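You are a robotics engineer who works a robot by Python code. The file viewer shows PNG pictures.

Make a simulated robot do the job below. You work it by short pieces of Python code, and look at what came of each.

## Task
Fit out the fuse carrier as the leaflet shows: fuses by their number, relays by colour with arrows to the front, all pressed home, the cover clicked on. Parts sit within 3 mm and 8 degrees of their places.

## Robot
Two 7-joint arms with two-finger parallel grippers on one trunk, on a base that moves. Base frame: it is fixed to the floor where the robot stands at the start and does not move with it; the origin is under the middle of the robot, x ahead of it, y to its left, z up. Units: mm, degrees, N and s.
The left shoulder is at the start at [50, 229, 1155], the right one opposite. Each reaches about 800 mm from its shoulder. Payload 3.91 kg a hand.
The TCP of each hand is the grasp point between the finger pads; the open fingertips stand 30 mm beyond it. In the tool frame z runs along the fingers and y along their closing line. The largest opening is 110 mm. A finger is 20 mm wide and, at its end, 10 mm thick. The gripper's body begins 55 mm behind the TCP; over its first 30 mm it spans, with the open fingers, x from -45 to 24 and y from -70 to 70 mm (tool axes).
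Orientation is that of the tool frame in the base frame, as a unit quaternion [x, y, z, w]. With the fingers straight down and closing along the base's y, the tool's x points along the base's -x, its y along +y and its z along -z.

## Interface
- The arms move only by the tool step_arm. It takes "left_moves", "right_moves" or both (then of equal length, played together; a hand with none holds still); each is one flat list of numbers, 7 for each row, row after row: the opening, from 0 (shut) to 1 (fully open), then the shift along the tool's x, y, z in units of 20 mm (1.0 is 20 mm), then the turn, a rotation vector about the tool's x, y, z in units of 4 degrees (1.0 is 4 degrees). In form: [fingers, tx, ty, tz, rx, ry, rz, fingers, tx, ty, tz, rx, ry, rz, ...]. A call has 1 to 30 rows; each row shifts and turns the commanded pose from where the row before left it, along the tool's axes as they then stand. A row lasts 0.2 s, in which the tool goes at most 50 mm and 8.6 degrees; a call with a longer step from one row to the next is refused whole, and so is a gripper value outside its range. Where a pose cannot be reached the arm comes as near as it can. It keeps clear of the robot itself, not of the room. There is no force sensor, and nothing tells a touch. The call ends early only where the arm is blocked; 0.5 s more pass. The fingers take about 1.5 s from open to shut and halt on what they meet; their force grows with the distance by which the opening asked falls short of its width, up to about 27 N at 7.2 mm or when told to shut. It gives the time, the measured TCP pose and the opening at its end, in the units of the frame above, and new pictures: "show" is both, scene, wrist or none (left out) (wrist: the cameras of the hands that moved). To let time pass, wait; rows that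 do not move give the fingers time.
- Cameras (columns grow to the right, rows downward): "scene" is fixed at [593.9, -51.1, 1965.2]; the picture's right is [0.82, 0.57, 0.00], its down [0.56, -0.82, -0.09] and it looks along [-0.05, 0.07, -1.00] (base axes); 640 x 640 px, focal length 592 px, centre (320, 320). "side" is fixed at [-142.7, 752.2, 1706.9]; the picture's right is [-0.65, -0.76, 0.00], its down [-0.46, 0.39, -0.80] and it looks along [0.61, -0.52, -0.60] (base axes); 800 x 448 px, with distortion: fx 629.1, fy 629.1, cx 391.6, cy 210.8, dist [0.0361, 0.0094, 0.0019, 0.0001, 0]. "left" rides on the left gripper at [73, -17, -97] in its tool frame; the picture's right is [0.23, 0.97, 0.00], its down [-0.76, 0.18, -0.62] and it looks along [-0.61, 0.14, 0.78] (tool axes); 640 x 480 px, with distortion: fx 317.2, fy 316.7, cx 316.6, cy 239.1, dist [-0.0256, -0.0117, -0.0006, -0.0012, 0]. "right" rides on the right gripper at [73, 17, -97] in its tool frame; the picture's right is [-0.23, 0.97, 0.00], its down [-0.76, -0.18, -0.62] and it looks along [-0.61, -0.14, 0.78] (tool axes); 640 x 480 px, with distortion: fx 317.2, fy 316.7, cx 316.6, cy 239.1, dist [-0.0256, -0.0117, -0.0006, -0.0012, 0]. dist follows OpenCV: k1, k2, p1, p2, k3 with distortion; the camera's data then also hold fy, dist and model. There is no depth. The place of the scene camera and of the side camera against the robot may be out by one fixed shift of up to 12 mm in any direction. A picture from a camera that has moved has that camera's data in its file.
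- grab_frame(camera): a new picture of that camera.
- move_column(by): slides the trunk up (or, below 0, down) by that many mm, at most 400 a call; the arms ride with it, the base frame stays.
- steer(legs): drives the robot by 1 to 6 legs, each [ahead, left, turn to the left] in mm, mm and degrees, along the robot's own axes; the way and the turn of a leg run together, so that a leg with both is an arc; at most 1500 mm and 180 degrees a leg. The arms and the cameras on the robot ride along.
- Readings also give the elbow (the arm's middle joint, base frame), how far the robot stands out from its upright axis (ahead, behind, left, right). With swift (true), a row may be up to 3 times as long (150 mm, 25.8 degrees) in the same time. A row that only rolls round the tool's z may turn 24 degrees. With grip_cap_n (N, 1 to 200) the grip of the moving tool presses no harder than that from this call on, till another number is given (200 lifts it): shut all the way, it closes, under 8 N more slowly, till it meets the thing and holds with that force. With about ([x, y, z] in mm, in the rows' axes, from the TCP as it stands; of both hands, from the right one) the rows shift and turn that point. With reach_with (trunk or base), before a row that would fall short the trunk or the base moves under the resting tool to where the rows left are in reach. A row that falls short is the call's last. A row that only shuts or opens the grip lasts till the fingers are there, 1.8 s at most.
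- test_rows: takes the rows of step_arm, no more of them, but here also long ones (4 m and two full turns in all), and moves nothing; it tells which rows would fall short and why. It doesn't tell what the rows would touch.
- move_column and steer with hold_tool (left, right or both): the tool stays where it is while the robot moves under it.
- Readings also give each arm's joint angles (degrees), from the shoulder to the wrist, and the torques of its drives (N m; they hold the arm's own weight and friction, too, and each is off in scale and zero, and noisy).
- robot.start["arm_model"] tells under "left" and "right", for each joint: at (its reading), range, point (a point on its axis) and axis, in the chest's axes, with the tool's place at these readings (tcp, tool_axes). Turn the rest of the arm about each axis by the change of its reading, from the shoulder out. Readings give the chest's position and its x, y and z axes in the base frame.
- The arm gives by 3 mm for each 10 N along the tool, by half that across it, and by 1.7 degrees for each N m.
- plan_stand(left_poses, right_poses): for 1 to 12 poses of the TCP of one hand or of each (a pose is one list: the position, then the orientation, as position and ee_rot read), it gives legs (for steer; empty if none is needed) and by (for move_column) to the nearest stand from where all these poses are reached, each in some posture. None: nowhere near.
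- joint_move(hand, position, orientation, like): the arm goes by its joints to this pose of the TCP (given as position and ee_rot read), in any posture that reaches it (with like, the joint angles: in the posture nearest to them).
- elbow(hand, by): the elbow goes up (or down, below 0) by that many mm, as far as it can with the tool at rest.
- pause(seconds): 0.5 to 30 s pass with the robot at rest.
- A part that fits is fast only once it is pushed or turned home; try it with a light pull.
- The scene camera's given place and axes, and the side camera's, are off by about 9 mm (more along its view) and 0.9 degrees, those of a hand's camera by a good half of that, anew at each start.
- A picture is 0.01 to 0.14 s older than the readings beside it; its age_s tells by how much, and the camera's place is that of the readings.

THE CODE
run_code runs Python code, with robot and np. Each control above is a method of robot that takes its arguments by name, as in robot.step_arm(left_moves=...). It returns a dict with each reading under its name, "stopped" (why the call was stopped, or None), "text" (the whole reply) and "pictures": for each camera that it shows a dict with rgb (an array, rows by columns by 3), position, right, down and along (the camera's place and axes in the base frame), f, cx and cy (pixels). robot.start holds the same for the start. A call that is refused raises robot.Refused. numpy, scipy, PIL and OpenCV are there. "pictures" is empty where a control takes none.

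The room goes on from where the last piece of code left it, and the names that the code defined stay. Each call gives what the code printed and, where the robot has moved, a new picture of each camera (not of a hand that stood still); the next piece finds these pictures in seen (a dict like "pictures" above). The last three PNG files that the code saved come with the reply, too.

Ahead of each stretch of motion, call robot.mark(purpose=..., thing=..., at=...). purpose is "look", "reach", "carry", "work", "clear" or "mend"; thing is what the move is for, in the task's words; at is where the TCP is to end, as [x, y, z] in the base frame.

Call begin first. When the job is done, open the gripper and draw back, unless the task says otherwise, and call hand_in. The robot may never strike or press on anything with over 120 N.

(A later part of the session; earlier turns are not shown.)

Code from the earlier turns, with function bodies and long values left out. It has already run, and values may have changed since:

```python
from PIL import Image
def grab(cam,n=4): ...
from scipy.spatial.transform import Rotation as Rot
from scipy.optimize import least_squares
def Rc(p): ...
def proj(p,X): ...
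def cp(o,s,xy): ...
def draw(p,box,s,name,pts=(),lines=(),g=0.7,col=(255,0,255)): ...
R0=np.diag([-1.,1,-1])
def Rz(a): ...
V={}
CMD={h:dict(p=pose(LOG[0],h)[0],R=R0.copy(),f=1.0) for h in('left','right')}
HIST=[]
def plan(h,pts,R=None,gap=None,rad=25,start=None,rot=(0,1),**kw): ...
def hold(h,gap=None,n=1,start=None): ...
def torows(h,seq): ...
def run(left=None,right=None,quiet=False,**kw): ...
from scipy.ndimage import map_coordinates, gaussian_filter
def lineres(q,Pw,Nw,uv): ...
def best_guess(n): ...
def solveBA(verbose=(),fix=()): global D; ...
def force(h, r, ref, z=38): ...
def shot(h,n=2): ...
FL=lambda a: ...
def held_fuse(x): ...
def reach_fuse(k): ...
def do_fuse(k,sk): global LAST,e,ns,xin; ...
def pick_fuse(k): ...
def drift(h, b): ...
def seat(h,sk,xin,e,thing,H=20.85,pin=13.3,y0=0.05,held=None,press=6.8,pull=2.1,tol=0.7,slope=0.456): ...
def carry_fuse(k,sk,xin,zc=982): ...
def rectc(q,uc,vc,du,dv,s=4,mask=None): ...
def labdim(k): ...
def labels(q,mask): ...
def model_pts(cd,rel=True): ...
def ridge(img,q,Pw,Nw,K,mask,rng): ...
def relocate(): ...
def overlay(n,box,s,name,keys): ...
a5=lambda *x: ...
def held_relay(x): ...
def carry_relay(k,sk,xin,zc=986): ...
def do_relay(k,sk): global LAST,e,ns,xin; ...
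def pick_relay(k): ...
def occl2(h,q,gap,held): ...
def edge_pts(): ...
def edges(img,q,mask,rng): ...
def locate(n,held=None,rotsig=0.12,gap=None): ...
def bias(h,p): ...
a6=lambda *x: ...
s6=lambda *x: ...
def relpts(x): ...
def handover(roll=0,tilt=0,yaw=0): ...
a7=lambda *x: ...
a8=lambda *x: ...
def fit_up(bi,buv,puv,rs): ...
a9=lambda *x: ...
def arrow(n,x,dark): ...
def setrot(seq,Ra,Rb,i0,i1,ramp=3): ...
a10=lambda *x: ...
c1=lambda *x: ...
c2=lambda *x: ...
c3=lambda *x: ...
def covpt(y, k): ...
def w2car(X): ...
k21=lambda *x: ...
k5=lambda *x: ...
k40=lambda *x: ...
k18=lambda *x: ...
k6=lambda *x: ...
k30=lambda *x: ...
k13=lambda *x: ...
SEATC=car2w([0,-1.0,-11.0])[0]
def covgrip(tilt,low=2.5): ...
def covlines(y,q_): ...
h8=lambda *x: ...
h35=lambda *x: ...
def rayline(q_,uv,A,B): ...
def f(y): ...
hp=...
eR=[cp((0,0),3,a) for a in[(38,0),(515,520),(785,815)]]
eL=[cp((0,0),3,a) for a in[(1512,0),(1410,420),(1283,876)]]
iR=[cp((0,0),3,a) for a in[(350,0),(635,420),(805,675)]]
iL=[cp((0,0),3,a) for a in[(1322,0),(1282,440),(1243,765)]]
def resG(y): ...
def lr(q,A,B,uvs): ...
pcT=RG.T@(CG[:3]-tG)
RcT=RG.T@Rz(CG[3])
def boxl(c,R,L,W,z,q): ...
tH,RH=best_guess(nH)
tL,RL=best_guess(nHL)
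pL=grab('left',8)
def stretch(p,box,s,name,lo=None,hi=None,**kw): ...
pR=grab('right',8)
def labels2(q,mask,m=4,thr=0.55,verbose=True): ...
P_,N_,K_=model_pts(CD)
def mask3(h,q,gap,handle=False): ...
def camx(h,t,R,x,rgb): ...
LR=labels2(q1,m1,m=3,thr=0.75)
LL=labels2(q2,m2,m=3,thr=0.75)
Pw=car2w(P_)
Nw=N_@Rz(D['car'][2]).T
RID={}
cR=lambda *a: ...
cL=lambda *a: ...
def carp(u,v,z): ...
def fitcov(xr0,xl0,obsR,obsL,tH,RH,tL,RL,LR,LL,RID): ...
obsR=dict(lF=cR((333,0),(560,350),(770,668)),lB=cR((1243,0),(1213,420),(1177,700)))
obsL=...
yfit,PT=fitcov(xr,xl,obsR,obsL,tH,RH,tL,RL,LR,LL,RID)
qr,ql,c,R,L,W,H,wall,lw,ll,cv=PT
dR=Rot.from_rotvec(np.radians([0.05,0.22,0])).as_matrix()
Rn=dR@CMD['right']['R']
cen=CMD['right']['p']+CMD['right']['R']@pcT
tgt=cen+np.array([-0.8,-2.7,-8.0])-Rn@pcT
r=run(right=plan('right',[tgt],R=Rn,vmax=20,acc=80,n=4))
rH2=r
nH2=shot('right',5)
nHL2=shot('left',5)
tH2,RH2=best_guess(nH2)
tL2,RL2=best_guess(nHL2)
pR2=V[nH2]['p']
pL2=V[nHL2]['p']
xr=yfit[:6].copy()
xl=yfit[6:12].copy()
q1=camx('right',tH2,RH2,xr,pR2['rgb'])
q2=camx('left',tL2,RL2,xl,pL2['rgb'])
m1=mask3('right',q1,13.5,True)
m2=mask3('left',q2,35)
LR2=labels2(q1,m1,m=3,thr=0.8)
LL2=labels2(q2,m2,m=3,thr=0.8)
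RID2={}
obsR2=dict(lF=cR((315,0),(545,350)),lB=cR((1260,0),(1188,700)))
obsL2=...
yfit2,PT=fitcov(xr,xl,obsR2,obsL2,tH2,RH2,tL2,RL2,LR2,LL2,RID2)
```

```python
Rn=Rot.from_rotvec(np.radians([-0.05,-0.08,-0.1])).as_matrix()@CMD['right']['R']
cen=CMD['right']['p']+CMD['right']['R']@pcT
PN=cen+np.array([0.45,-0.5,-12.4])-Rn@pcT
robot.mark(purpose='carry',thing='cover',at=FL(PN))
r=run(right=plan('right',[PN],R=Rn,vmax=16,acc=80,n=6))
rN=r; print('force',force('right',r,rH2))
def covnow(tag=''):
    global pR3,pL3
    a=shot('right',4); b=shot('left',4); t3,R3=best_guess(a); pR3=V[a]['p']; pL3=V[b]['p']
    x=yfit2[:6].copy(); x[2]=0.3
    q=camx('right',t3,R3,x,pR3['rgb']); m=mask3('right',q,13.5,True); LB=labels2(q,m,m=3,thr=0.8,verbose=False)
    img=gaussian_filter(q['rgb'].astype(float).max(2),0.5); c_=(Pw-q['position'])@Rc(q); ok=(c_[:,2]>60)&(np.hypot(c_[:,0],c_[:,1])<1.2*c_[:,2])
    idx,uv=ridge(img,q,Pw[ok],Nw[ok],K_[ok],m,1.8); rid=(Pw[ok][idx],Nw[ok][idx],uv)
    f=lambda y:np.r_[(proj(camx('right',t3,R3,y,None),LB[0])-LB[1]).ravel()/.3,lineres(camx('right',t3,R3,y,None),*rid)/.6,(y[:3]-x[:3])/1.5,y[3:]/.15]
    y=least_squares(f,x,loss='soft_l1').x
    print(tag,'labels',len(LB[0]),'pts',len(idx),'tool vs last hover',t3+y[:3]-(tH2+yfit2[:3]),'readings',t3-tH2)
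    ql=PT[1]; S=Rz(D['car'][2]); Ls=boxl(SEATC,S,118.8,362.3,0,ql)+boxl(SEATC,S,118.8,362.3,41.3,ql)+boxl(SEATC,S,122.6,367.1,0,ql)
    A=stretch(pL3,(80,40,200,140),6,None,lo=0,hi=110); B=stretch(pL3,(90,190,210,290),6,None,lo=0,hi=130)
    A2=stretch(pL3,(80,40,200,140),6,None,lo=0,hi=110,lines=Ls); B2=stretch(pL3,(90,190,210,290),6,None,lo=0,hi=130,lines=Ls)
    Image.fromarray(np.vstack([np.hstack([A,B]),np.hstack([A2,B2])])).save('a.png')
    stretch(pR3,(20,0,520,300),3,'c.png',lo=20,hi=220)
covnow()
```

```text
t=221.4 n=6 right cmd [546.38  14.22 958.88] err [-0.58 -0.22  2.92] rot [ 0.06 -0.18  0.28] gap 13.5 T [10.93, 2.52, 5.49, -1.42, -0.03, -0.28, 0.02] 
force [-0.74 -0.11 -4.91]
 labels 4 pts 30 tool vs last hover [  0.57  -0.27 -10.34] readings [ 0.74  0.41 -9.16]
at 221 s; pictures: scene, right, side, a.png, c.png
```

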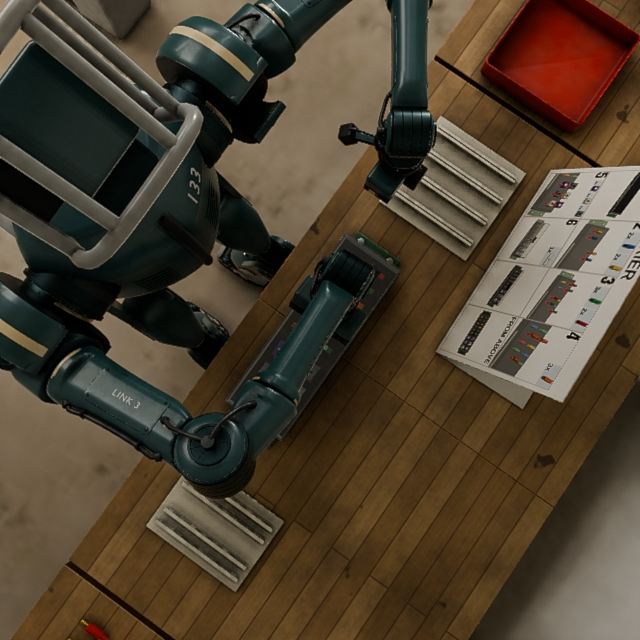

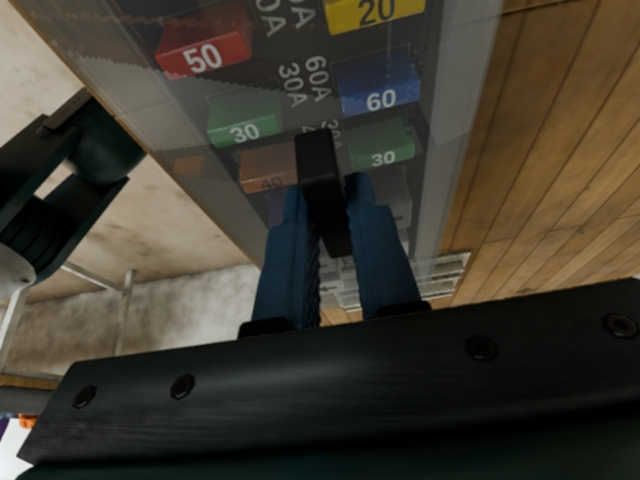

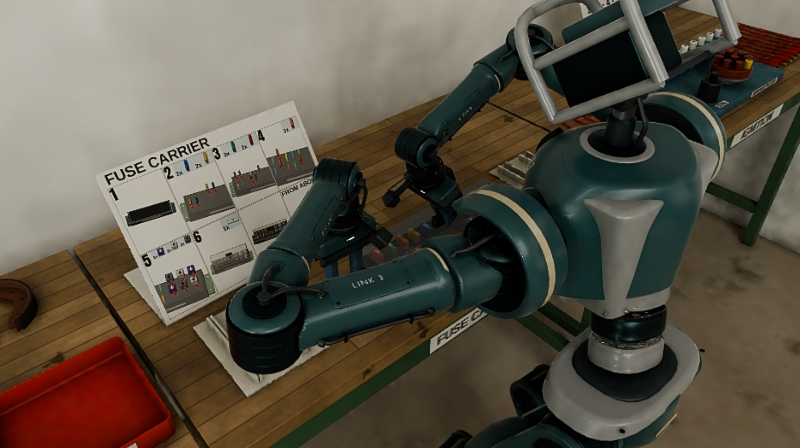

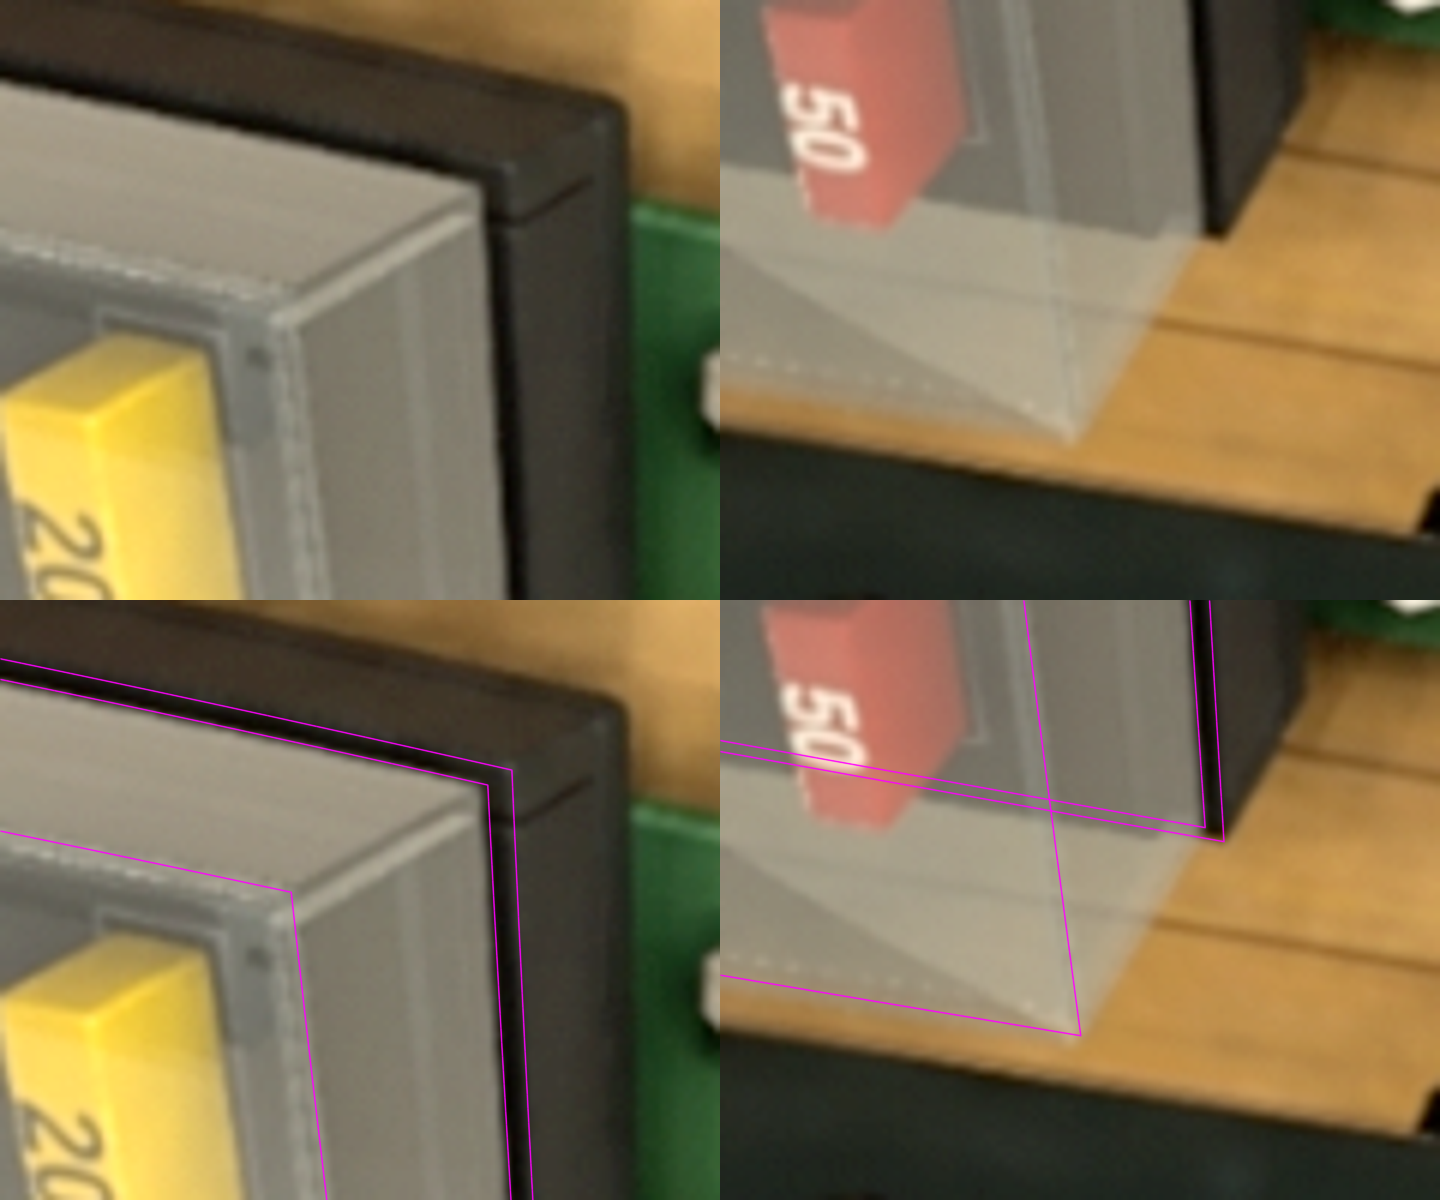

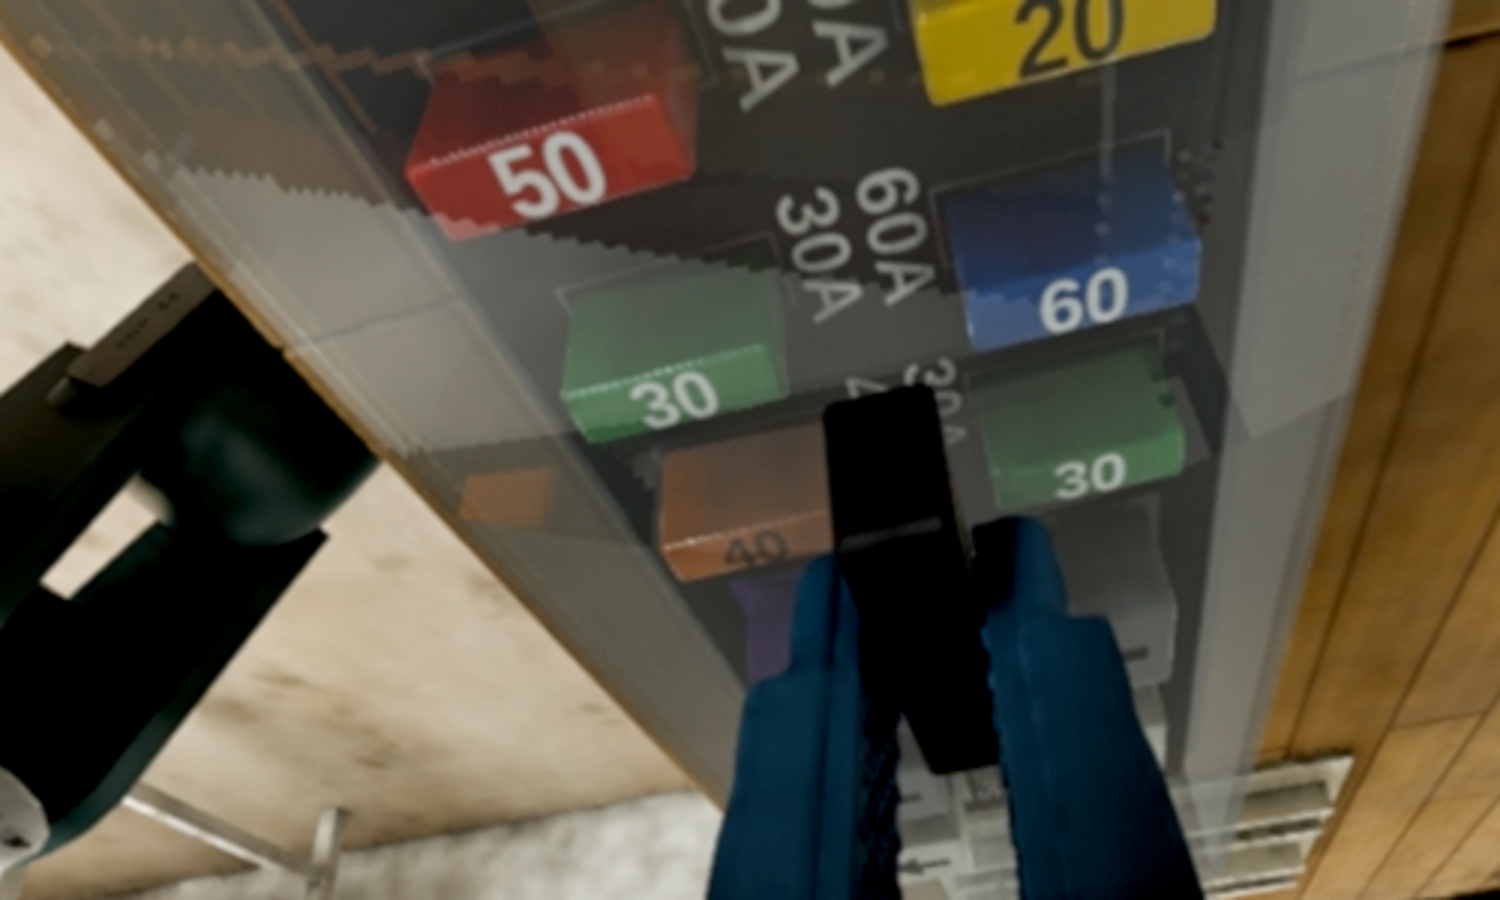

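```python
PP=PN+[0,-1.2,-7]
robot.mark(purpose='work',thing='cover',at=FL(PN))
r=run(right=plan('right',[PP],vmax=12,acc=80,n=4)); rP=r
print('force',force('right',r,rH2))
covnow()
```

```text
t=222.4 n=4 right cmd [546.38  13.02 951.88] err [-0.98  0.98  7.12] rot [ 0.14 -0.1   0.26] gap 13.5 T [6.5, 3.47, 2.39, -0.13, -0.49, -0.89, 0.1] 
force [  0.58  -2.8  -18.43]
 labels 4 pts 30 tool vs last hover [  0.31  -0.06 -11.18] readings [  0.48   0.33 -10.73]
at 222 s; pictures: scene, side, a.png, c.png
```

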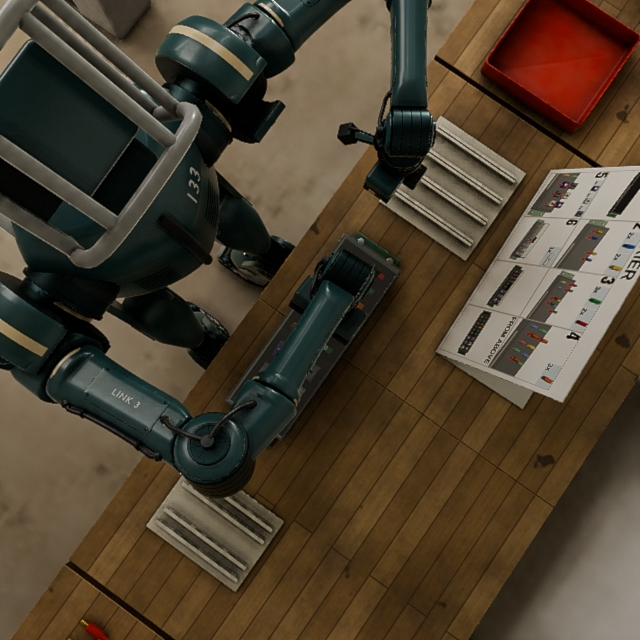

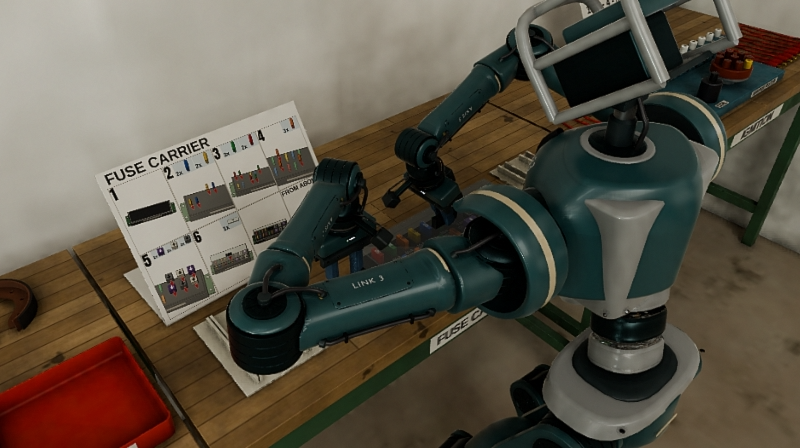

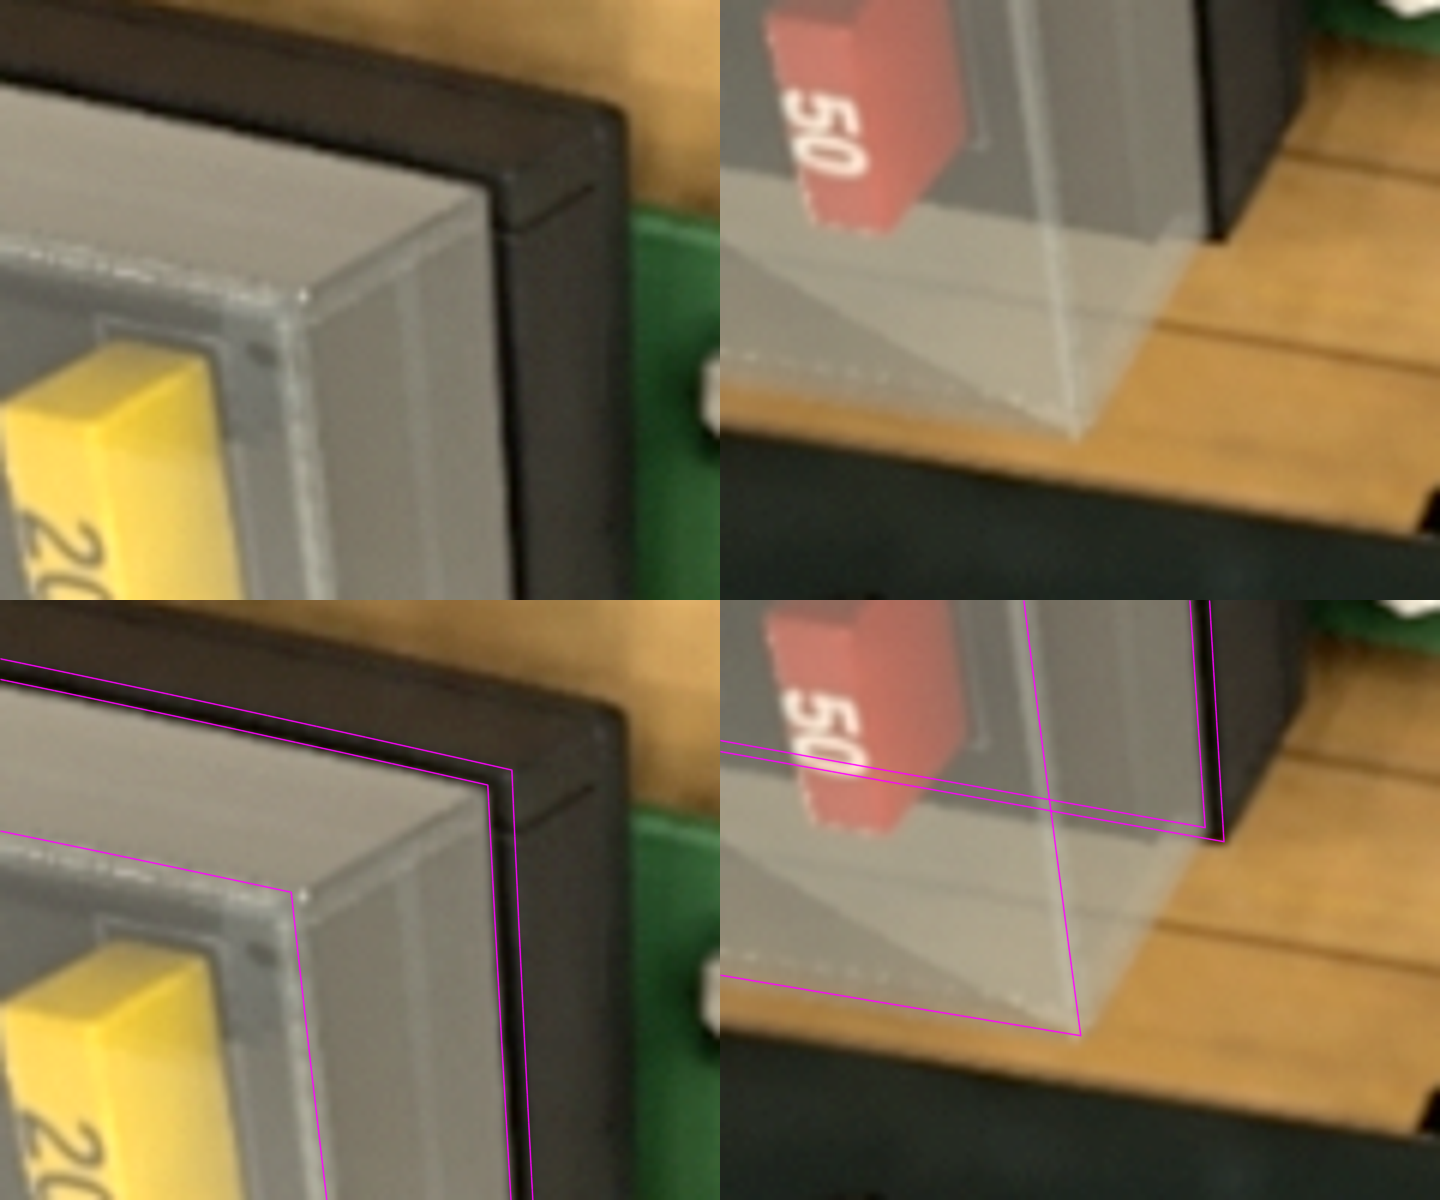

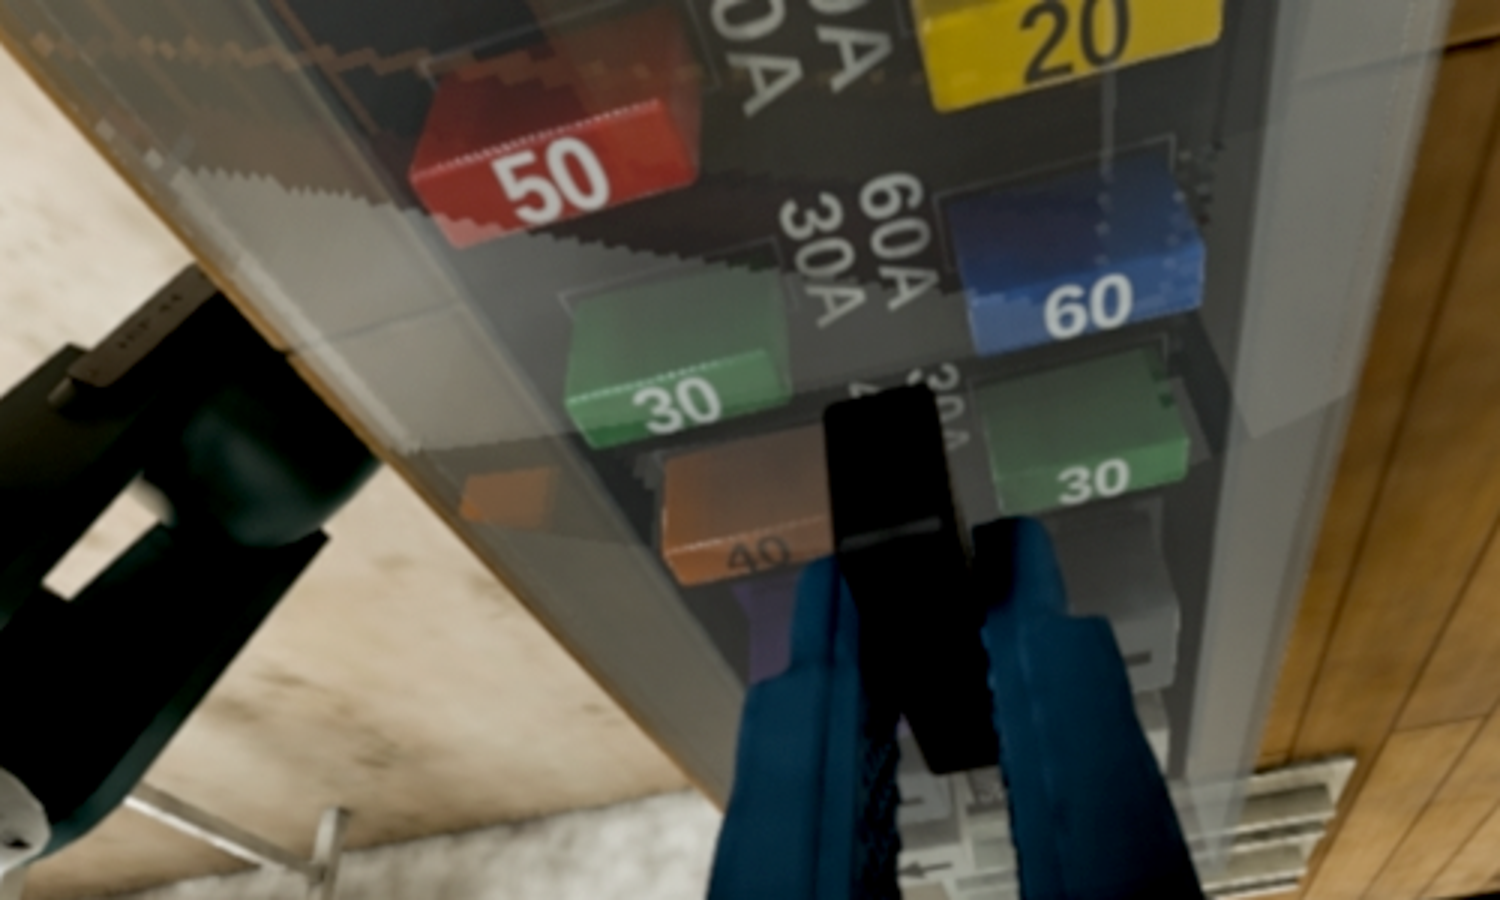

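```python
PP2=PP+[0,-0.6,-6.5]
r=run(right=plan('right',[PP2],vmax=12,acc=80,n=4)); rP2=r
print('force',force('right',r,rH2))
covnow()
```

```text
t=223.4 n=4 right cmd [546.38  12.42 945.38] err [-0.98  1.58 13.42] rot [-0.02 -0.1   0.26] gap 13.6 T [1.85, 2.41, -0.71, -0.65, -1.28, -2.62, 0.04] 
force [  3.56  -1.25 -35.02]
 labels 4 pts 28 tool vs last hover [  0.33   0.03 -11.38] readings [  0.44   0.34 -10.91]
at 223 s; pictures: scene, side, a.png, c.png
```

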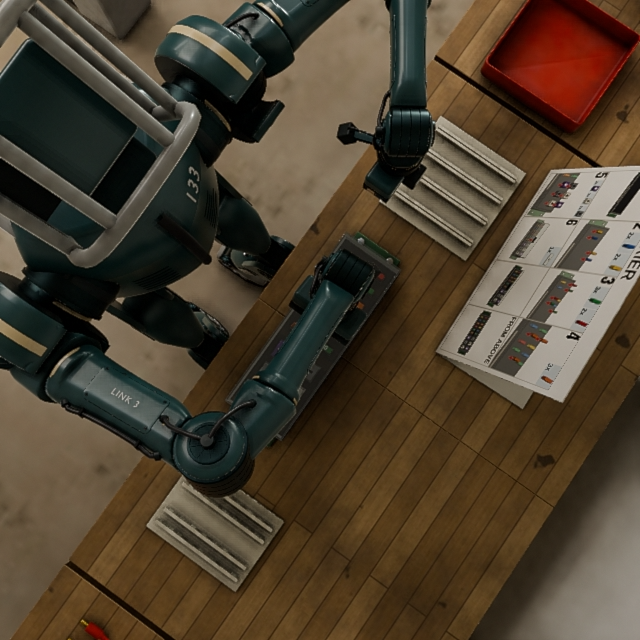

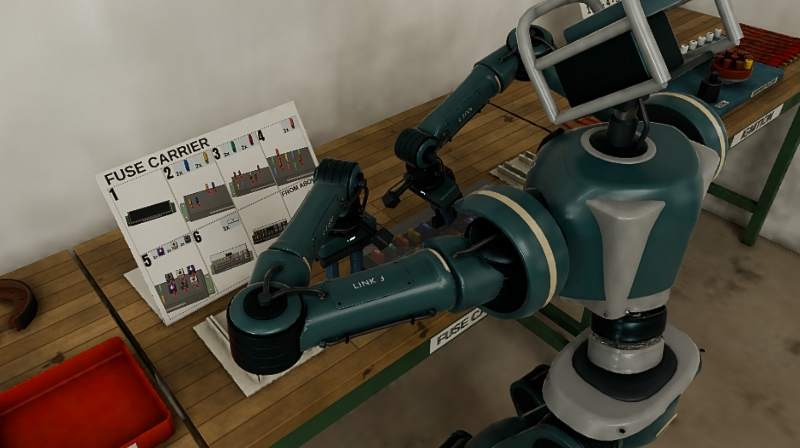

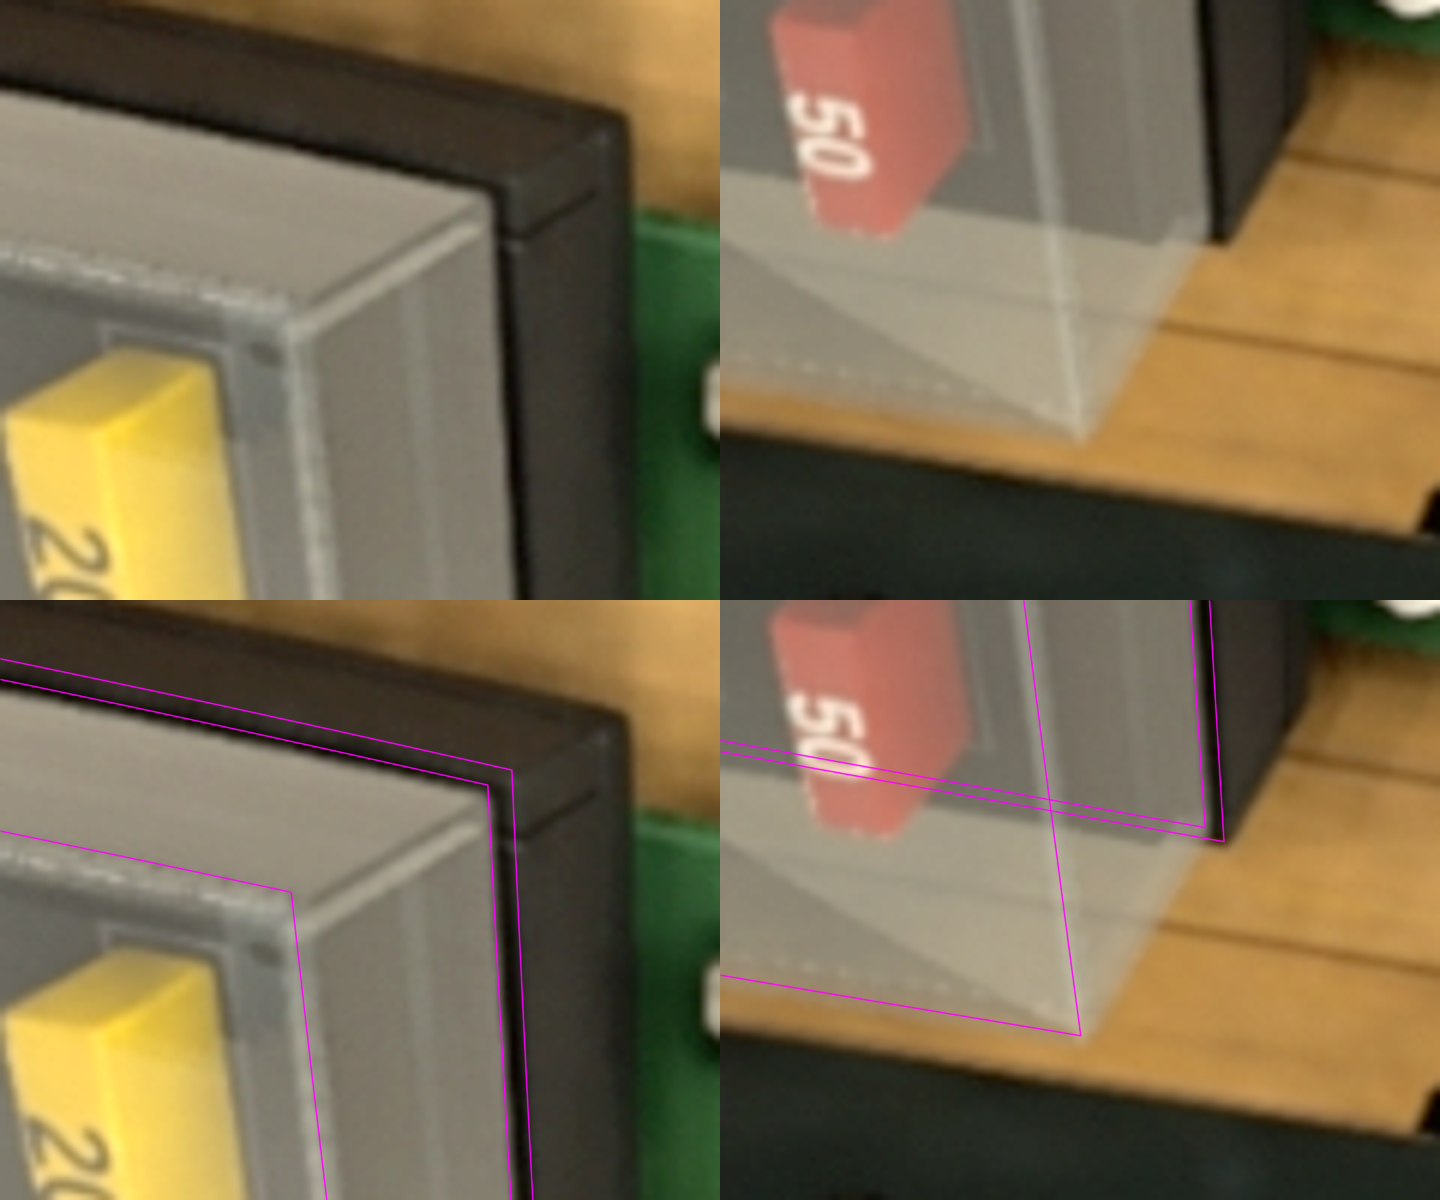

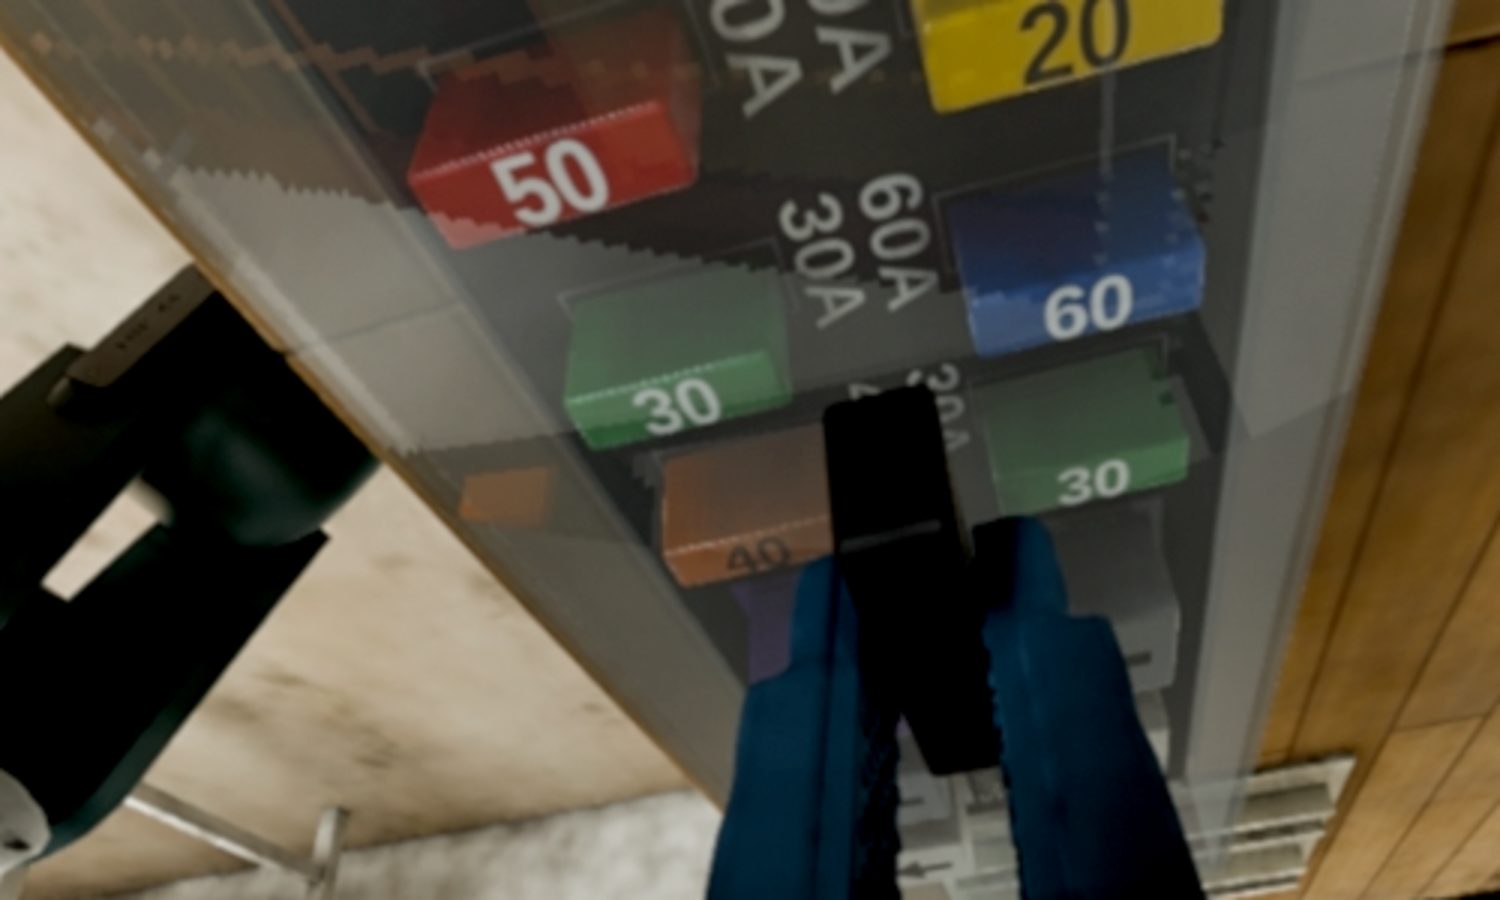

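```python
PU=PN+[0,0.5,4.0]
robot.mark(purpose='work',thing='cover',at=FL(PU))
r=run(right=plan('right',[PU],vmax=35,acc=120,vs=((0,30),(4,12)),n=5)); rU=r
print('force',force('right',r,rH2))
covnow()
```

```text
t=224.6 n=5 right cmd [546.38  14.72 962.88] err [-0.98 -0.72 -4.08] rot [-0.04 -0.11  0.18] gap 13.5 T [16.44, 4.57, 8.71, -2.97, -0.69, 0.58, -0.04] 
force [2.64 1.8  9.6 ]
 labels 4 pts 30 tool vs last hover [  0.34   0.05 -11.34] readings [  0.47   0.34 -10.94]
at 225 s; pictures: scene, side, a.png, c.png
```

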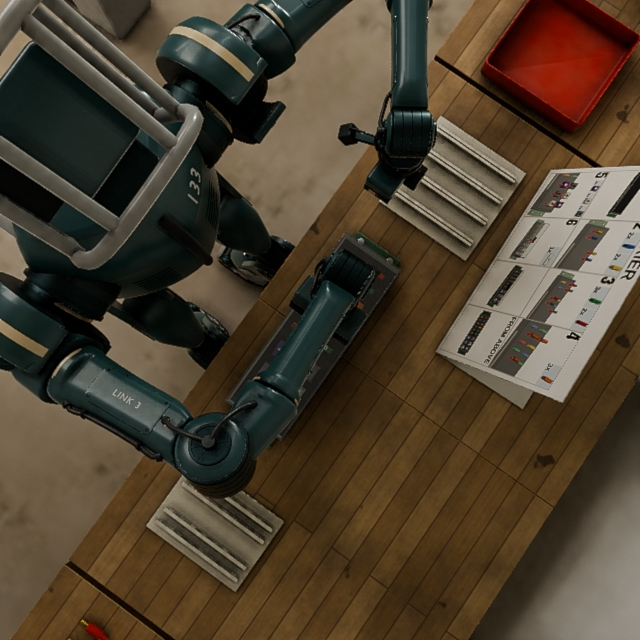

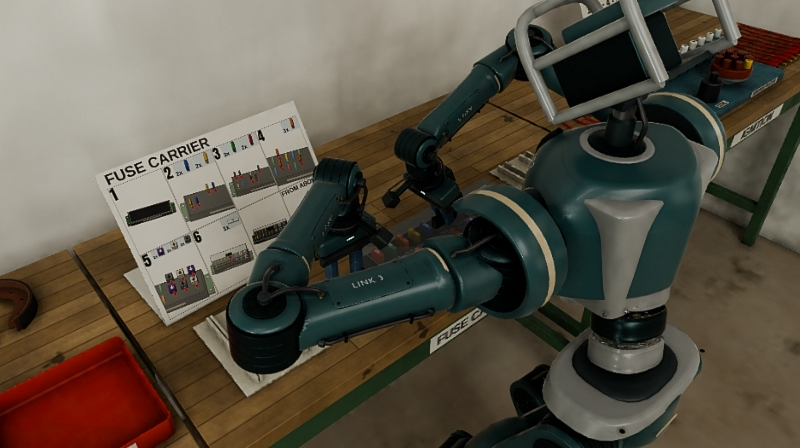

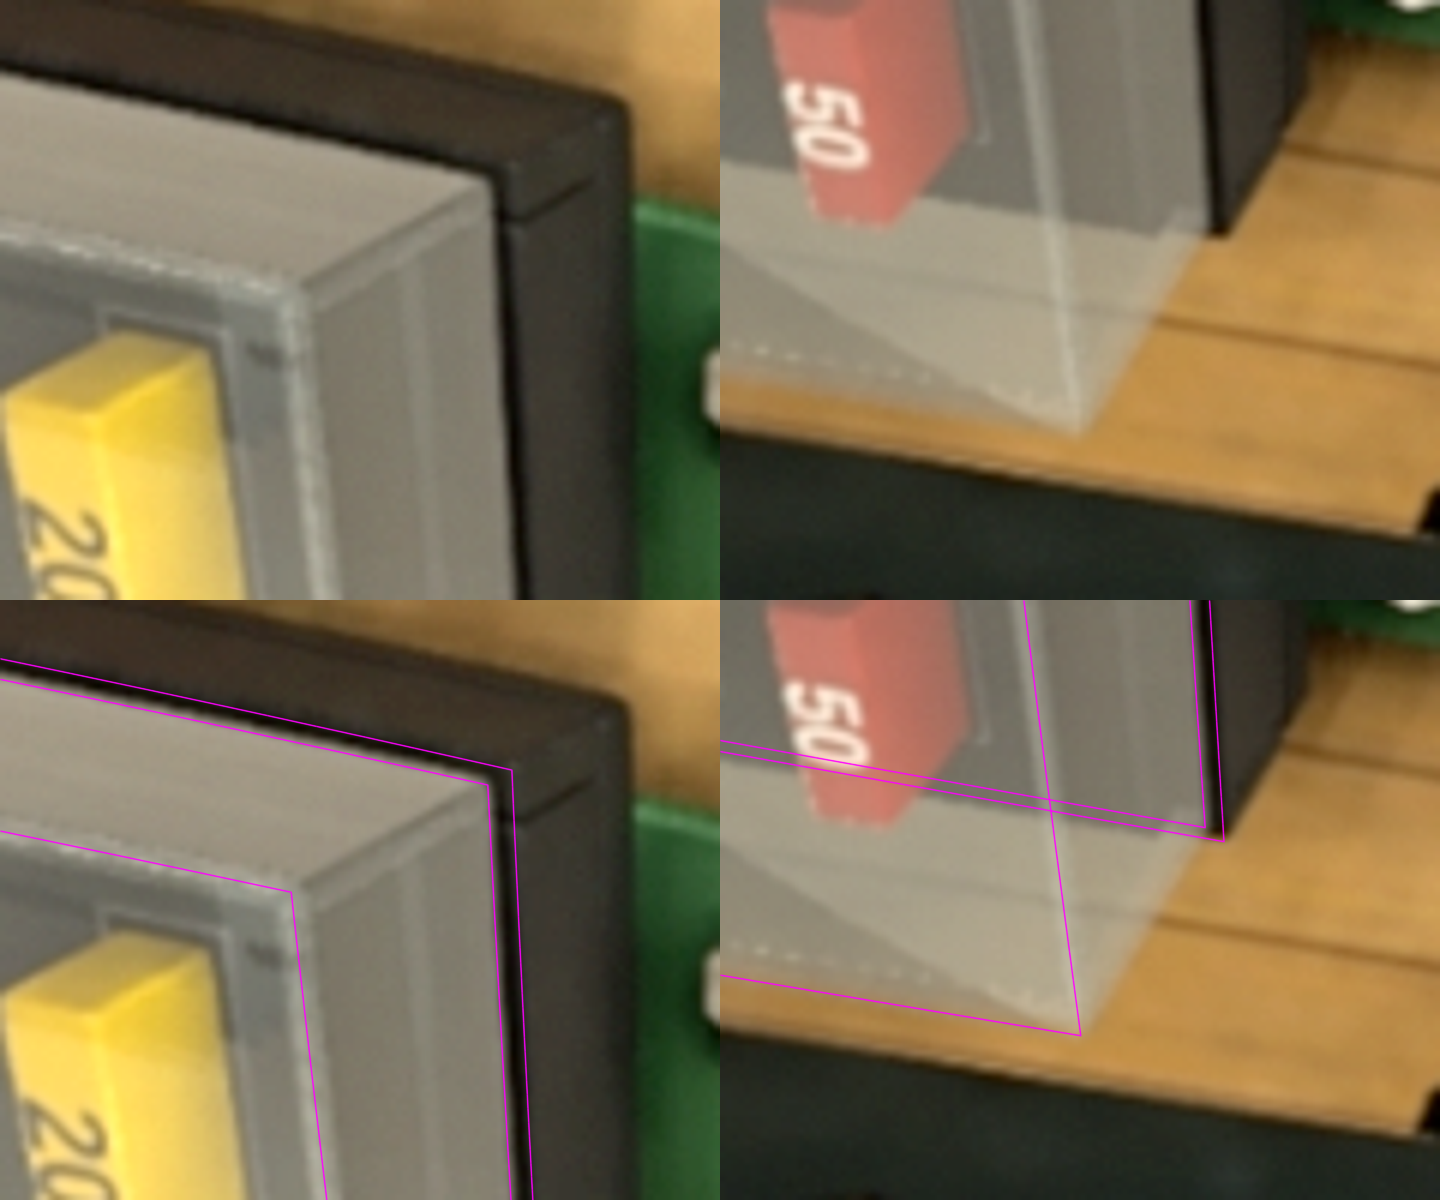

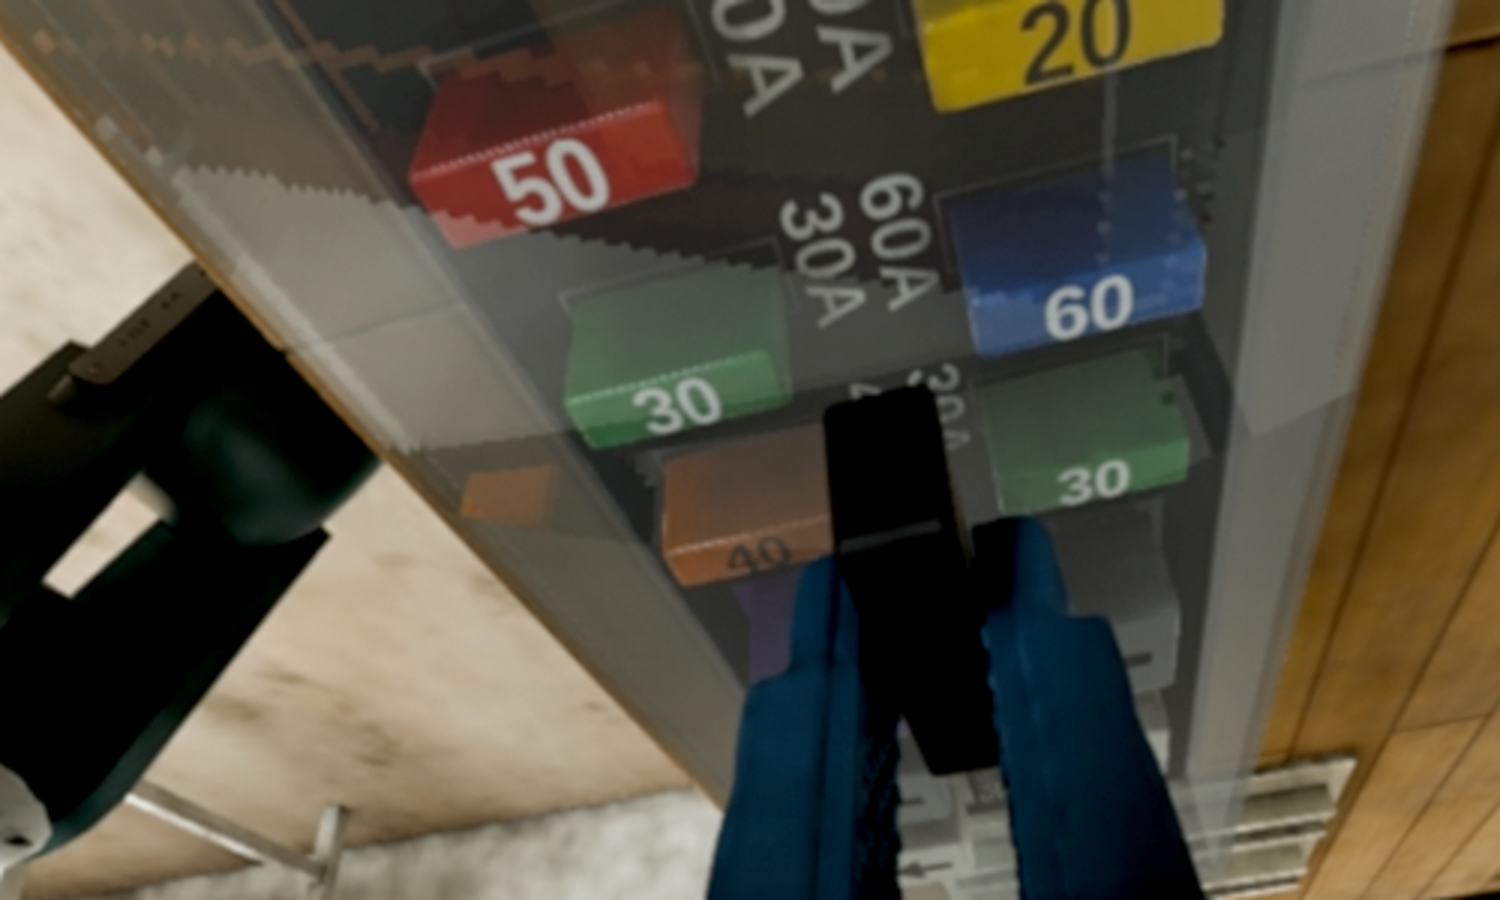

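```python
endR=np.array([520,-285,1040.]); endL=np.array([508,295,1040.])
c0=dict(CMD['right']); c0['f']=40/110
p0=c0['p']
sR=plan('right',[p0+[0,0,75],np.array([535,-120,1055.]),endR],R=R0,gap=80,rad=40,start=c0,vmax=200,acc=400,vs=((10,60),(0,40)),n=18)
print(setrot(sR,c0['R'],R0,3,18,3))
tr=robot.test_rows(right_moves=torows('right',sR))['text']; print(tr)
assert 'every row' in tr
robot.mark(purpose='clear',thing='cover',at=FL(endR))
r=run(right=hold('right',gap=40))
assert r['right_finger_gap']>30
sL=plan('left',[endL],gap=80,vmax=60,acc=150,n=8)
r=run(left=sL,right=sR)
pRf=grab('right',5); pLf=grab('left',5); ps=grab('scene',5)
draw(ps,(200,210,430,470),5,'a.png',g=0.65)
draw(pRf,(320,0,640,320),3.5,'b.png',g=0.55)
draw(pLf,(0,0,320,320),3.5,'c.png',g=0.55);
```

```text
7.167344682756324
every row is in reach
t=225.8 n=1 right cmd [546.38  14.72 962.88] err [1.62 0.18 1.32] rot [-0.04 -0.11  0.18] gap 39.5 T [11.42, 2.93, 6.31, -1.36, -0.12, 0.05, 0.01] 
t=229.9 n=18 left cmd [ 508.  295. 1040.] err [-1.5 -0.7 -0.6] rot [-0.11  0.12  0.13] gap 79.9 T [7.71, -3.58, 4.52, -1.26, -0.02, -0.01, -0.13] 
t=229.9 n=18 right cmd [ 520. -285. 1040.] err [ 2.2 -0.6 -0.7] rot [ 0.46 -0.34  0.34] gap 79.5 T [7.02, -0.73, 5.94, -1.01, -0.22, -0.22, 0.01]
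at 230 s; pictures: scene, right, left, side, a.png, b.png, c.png
```

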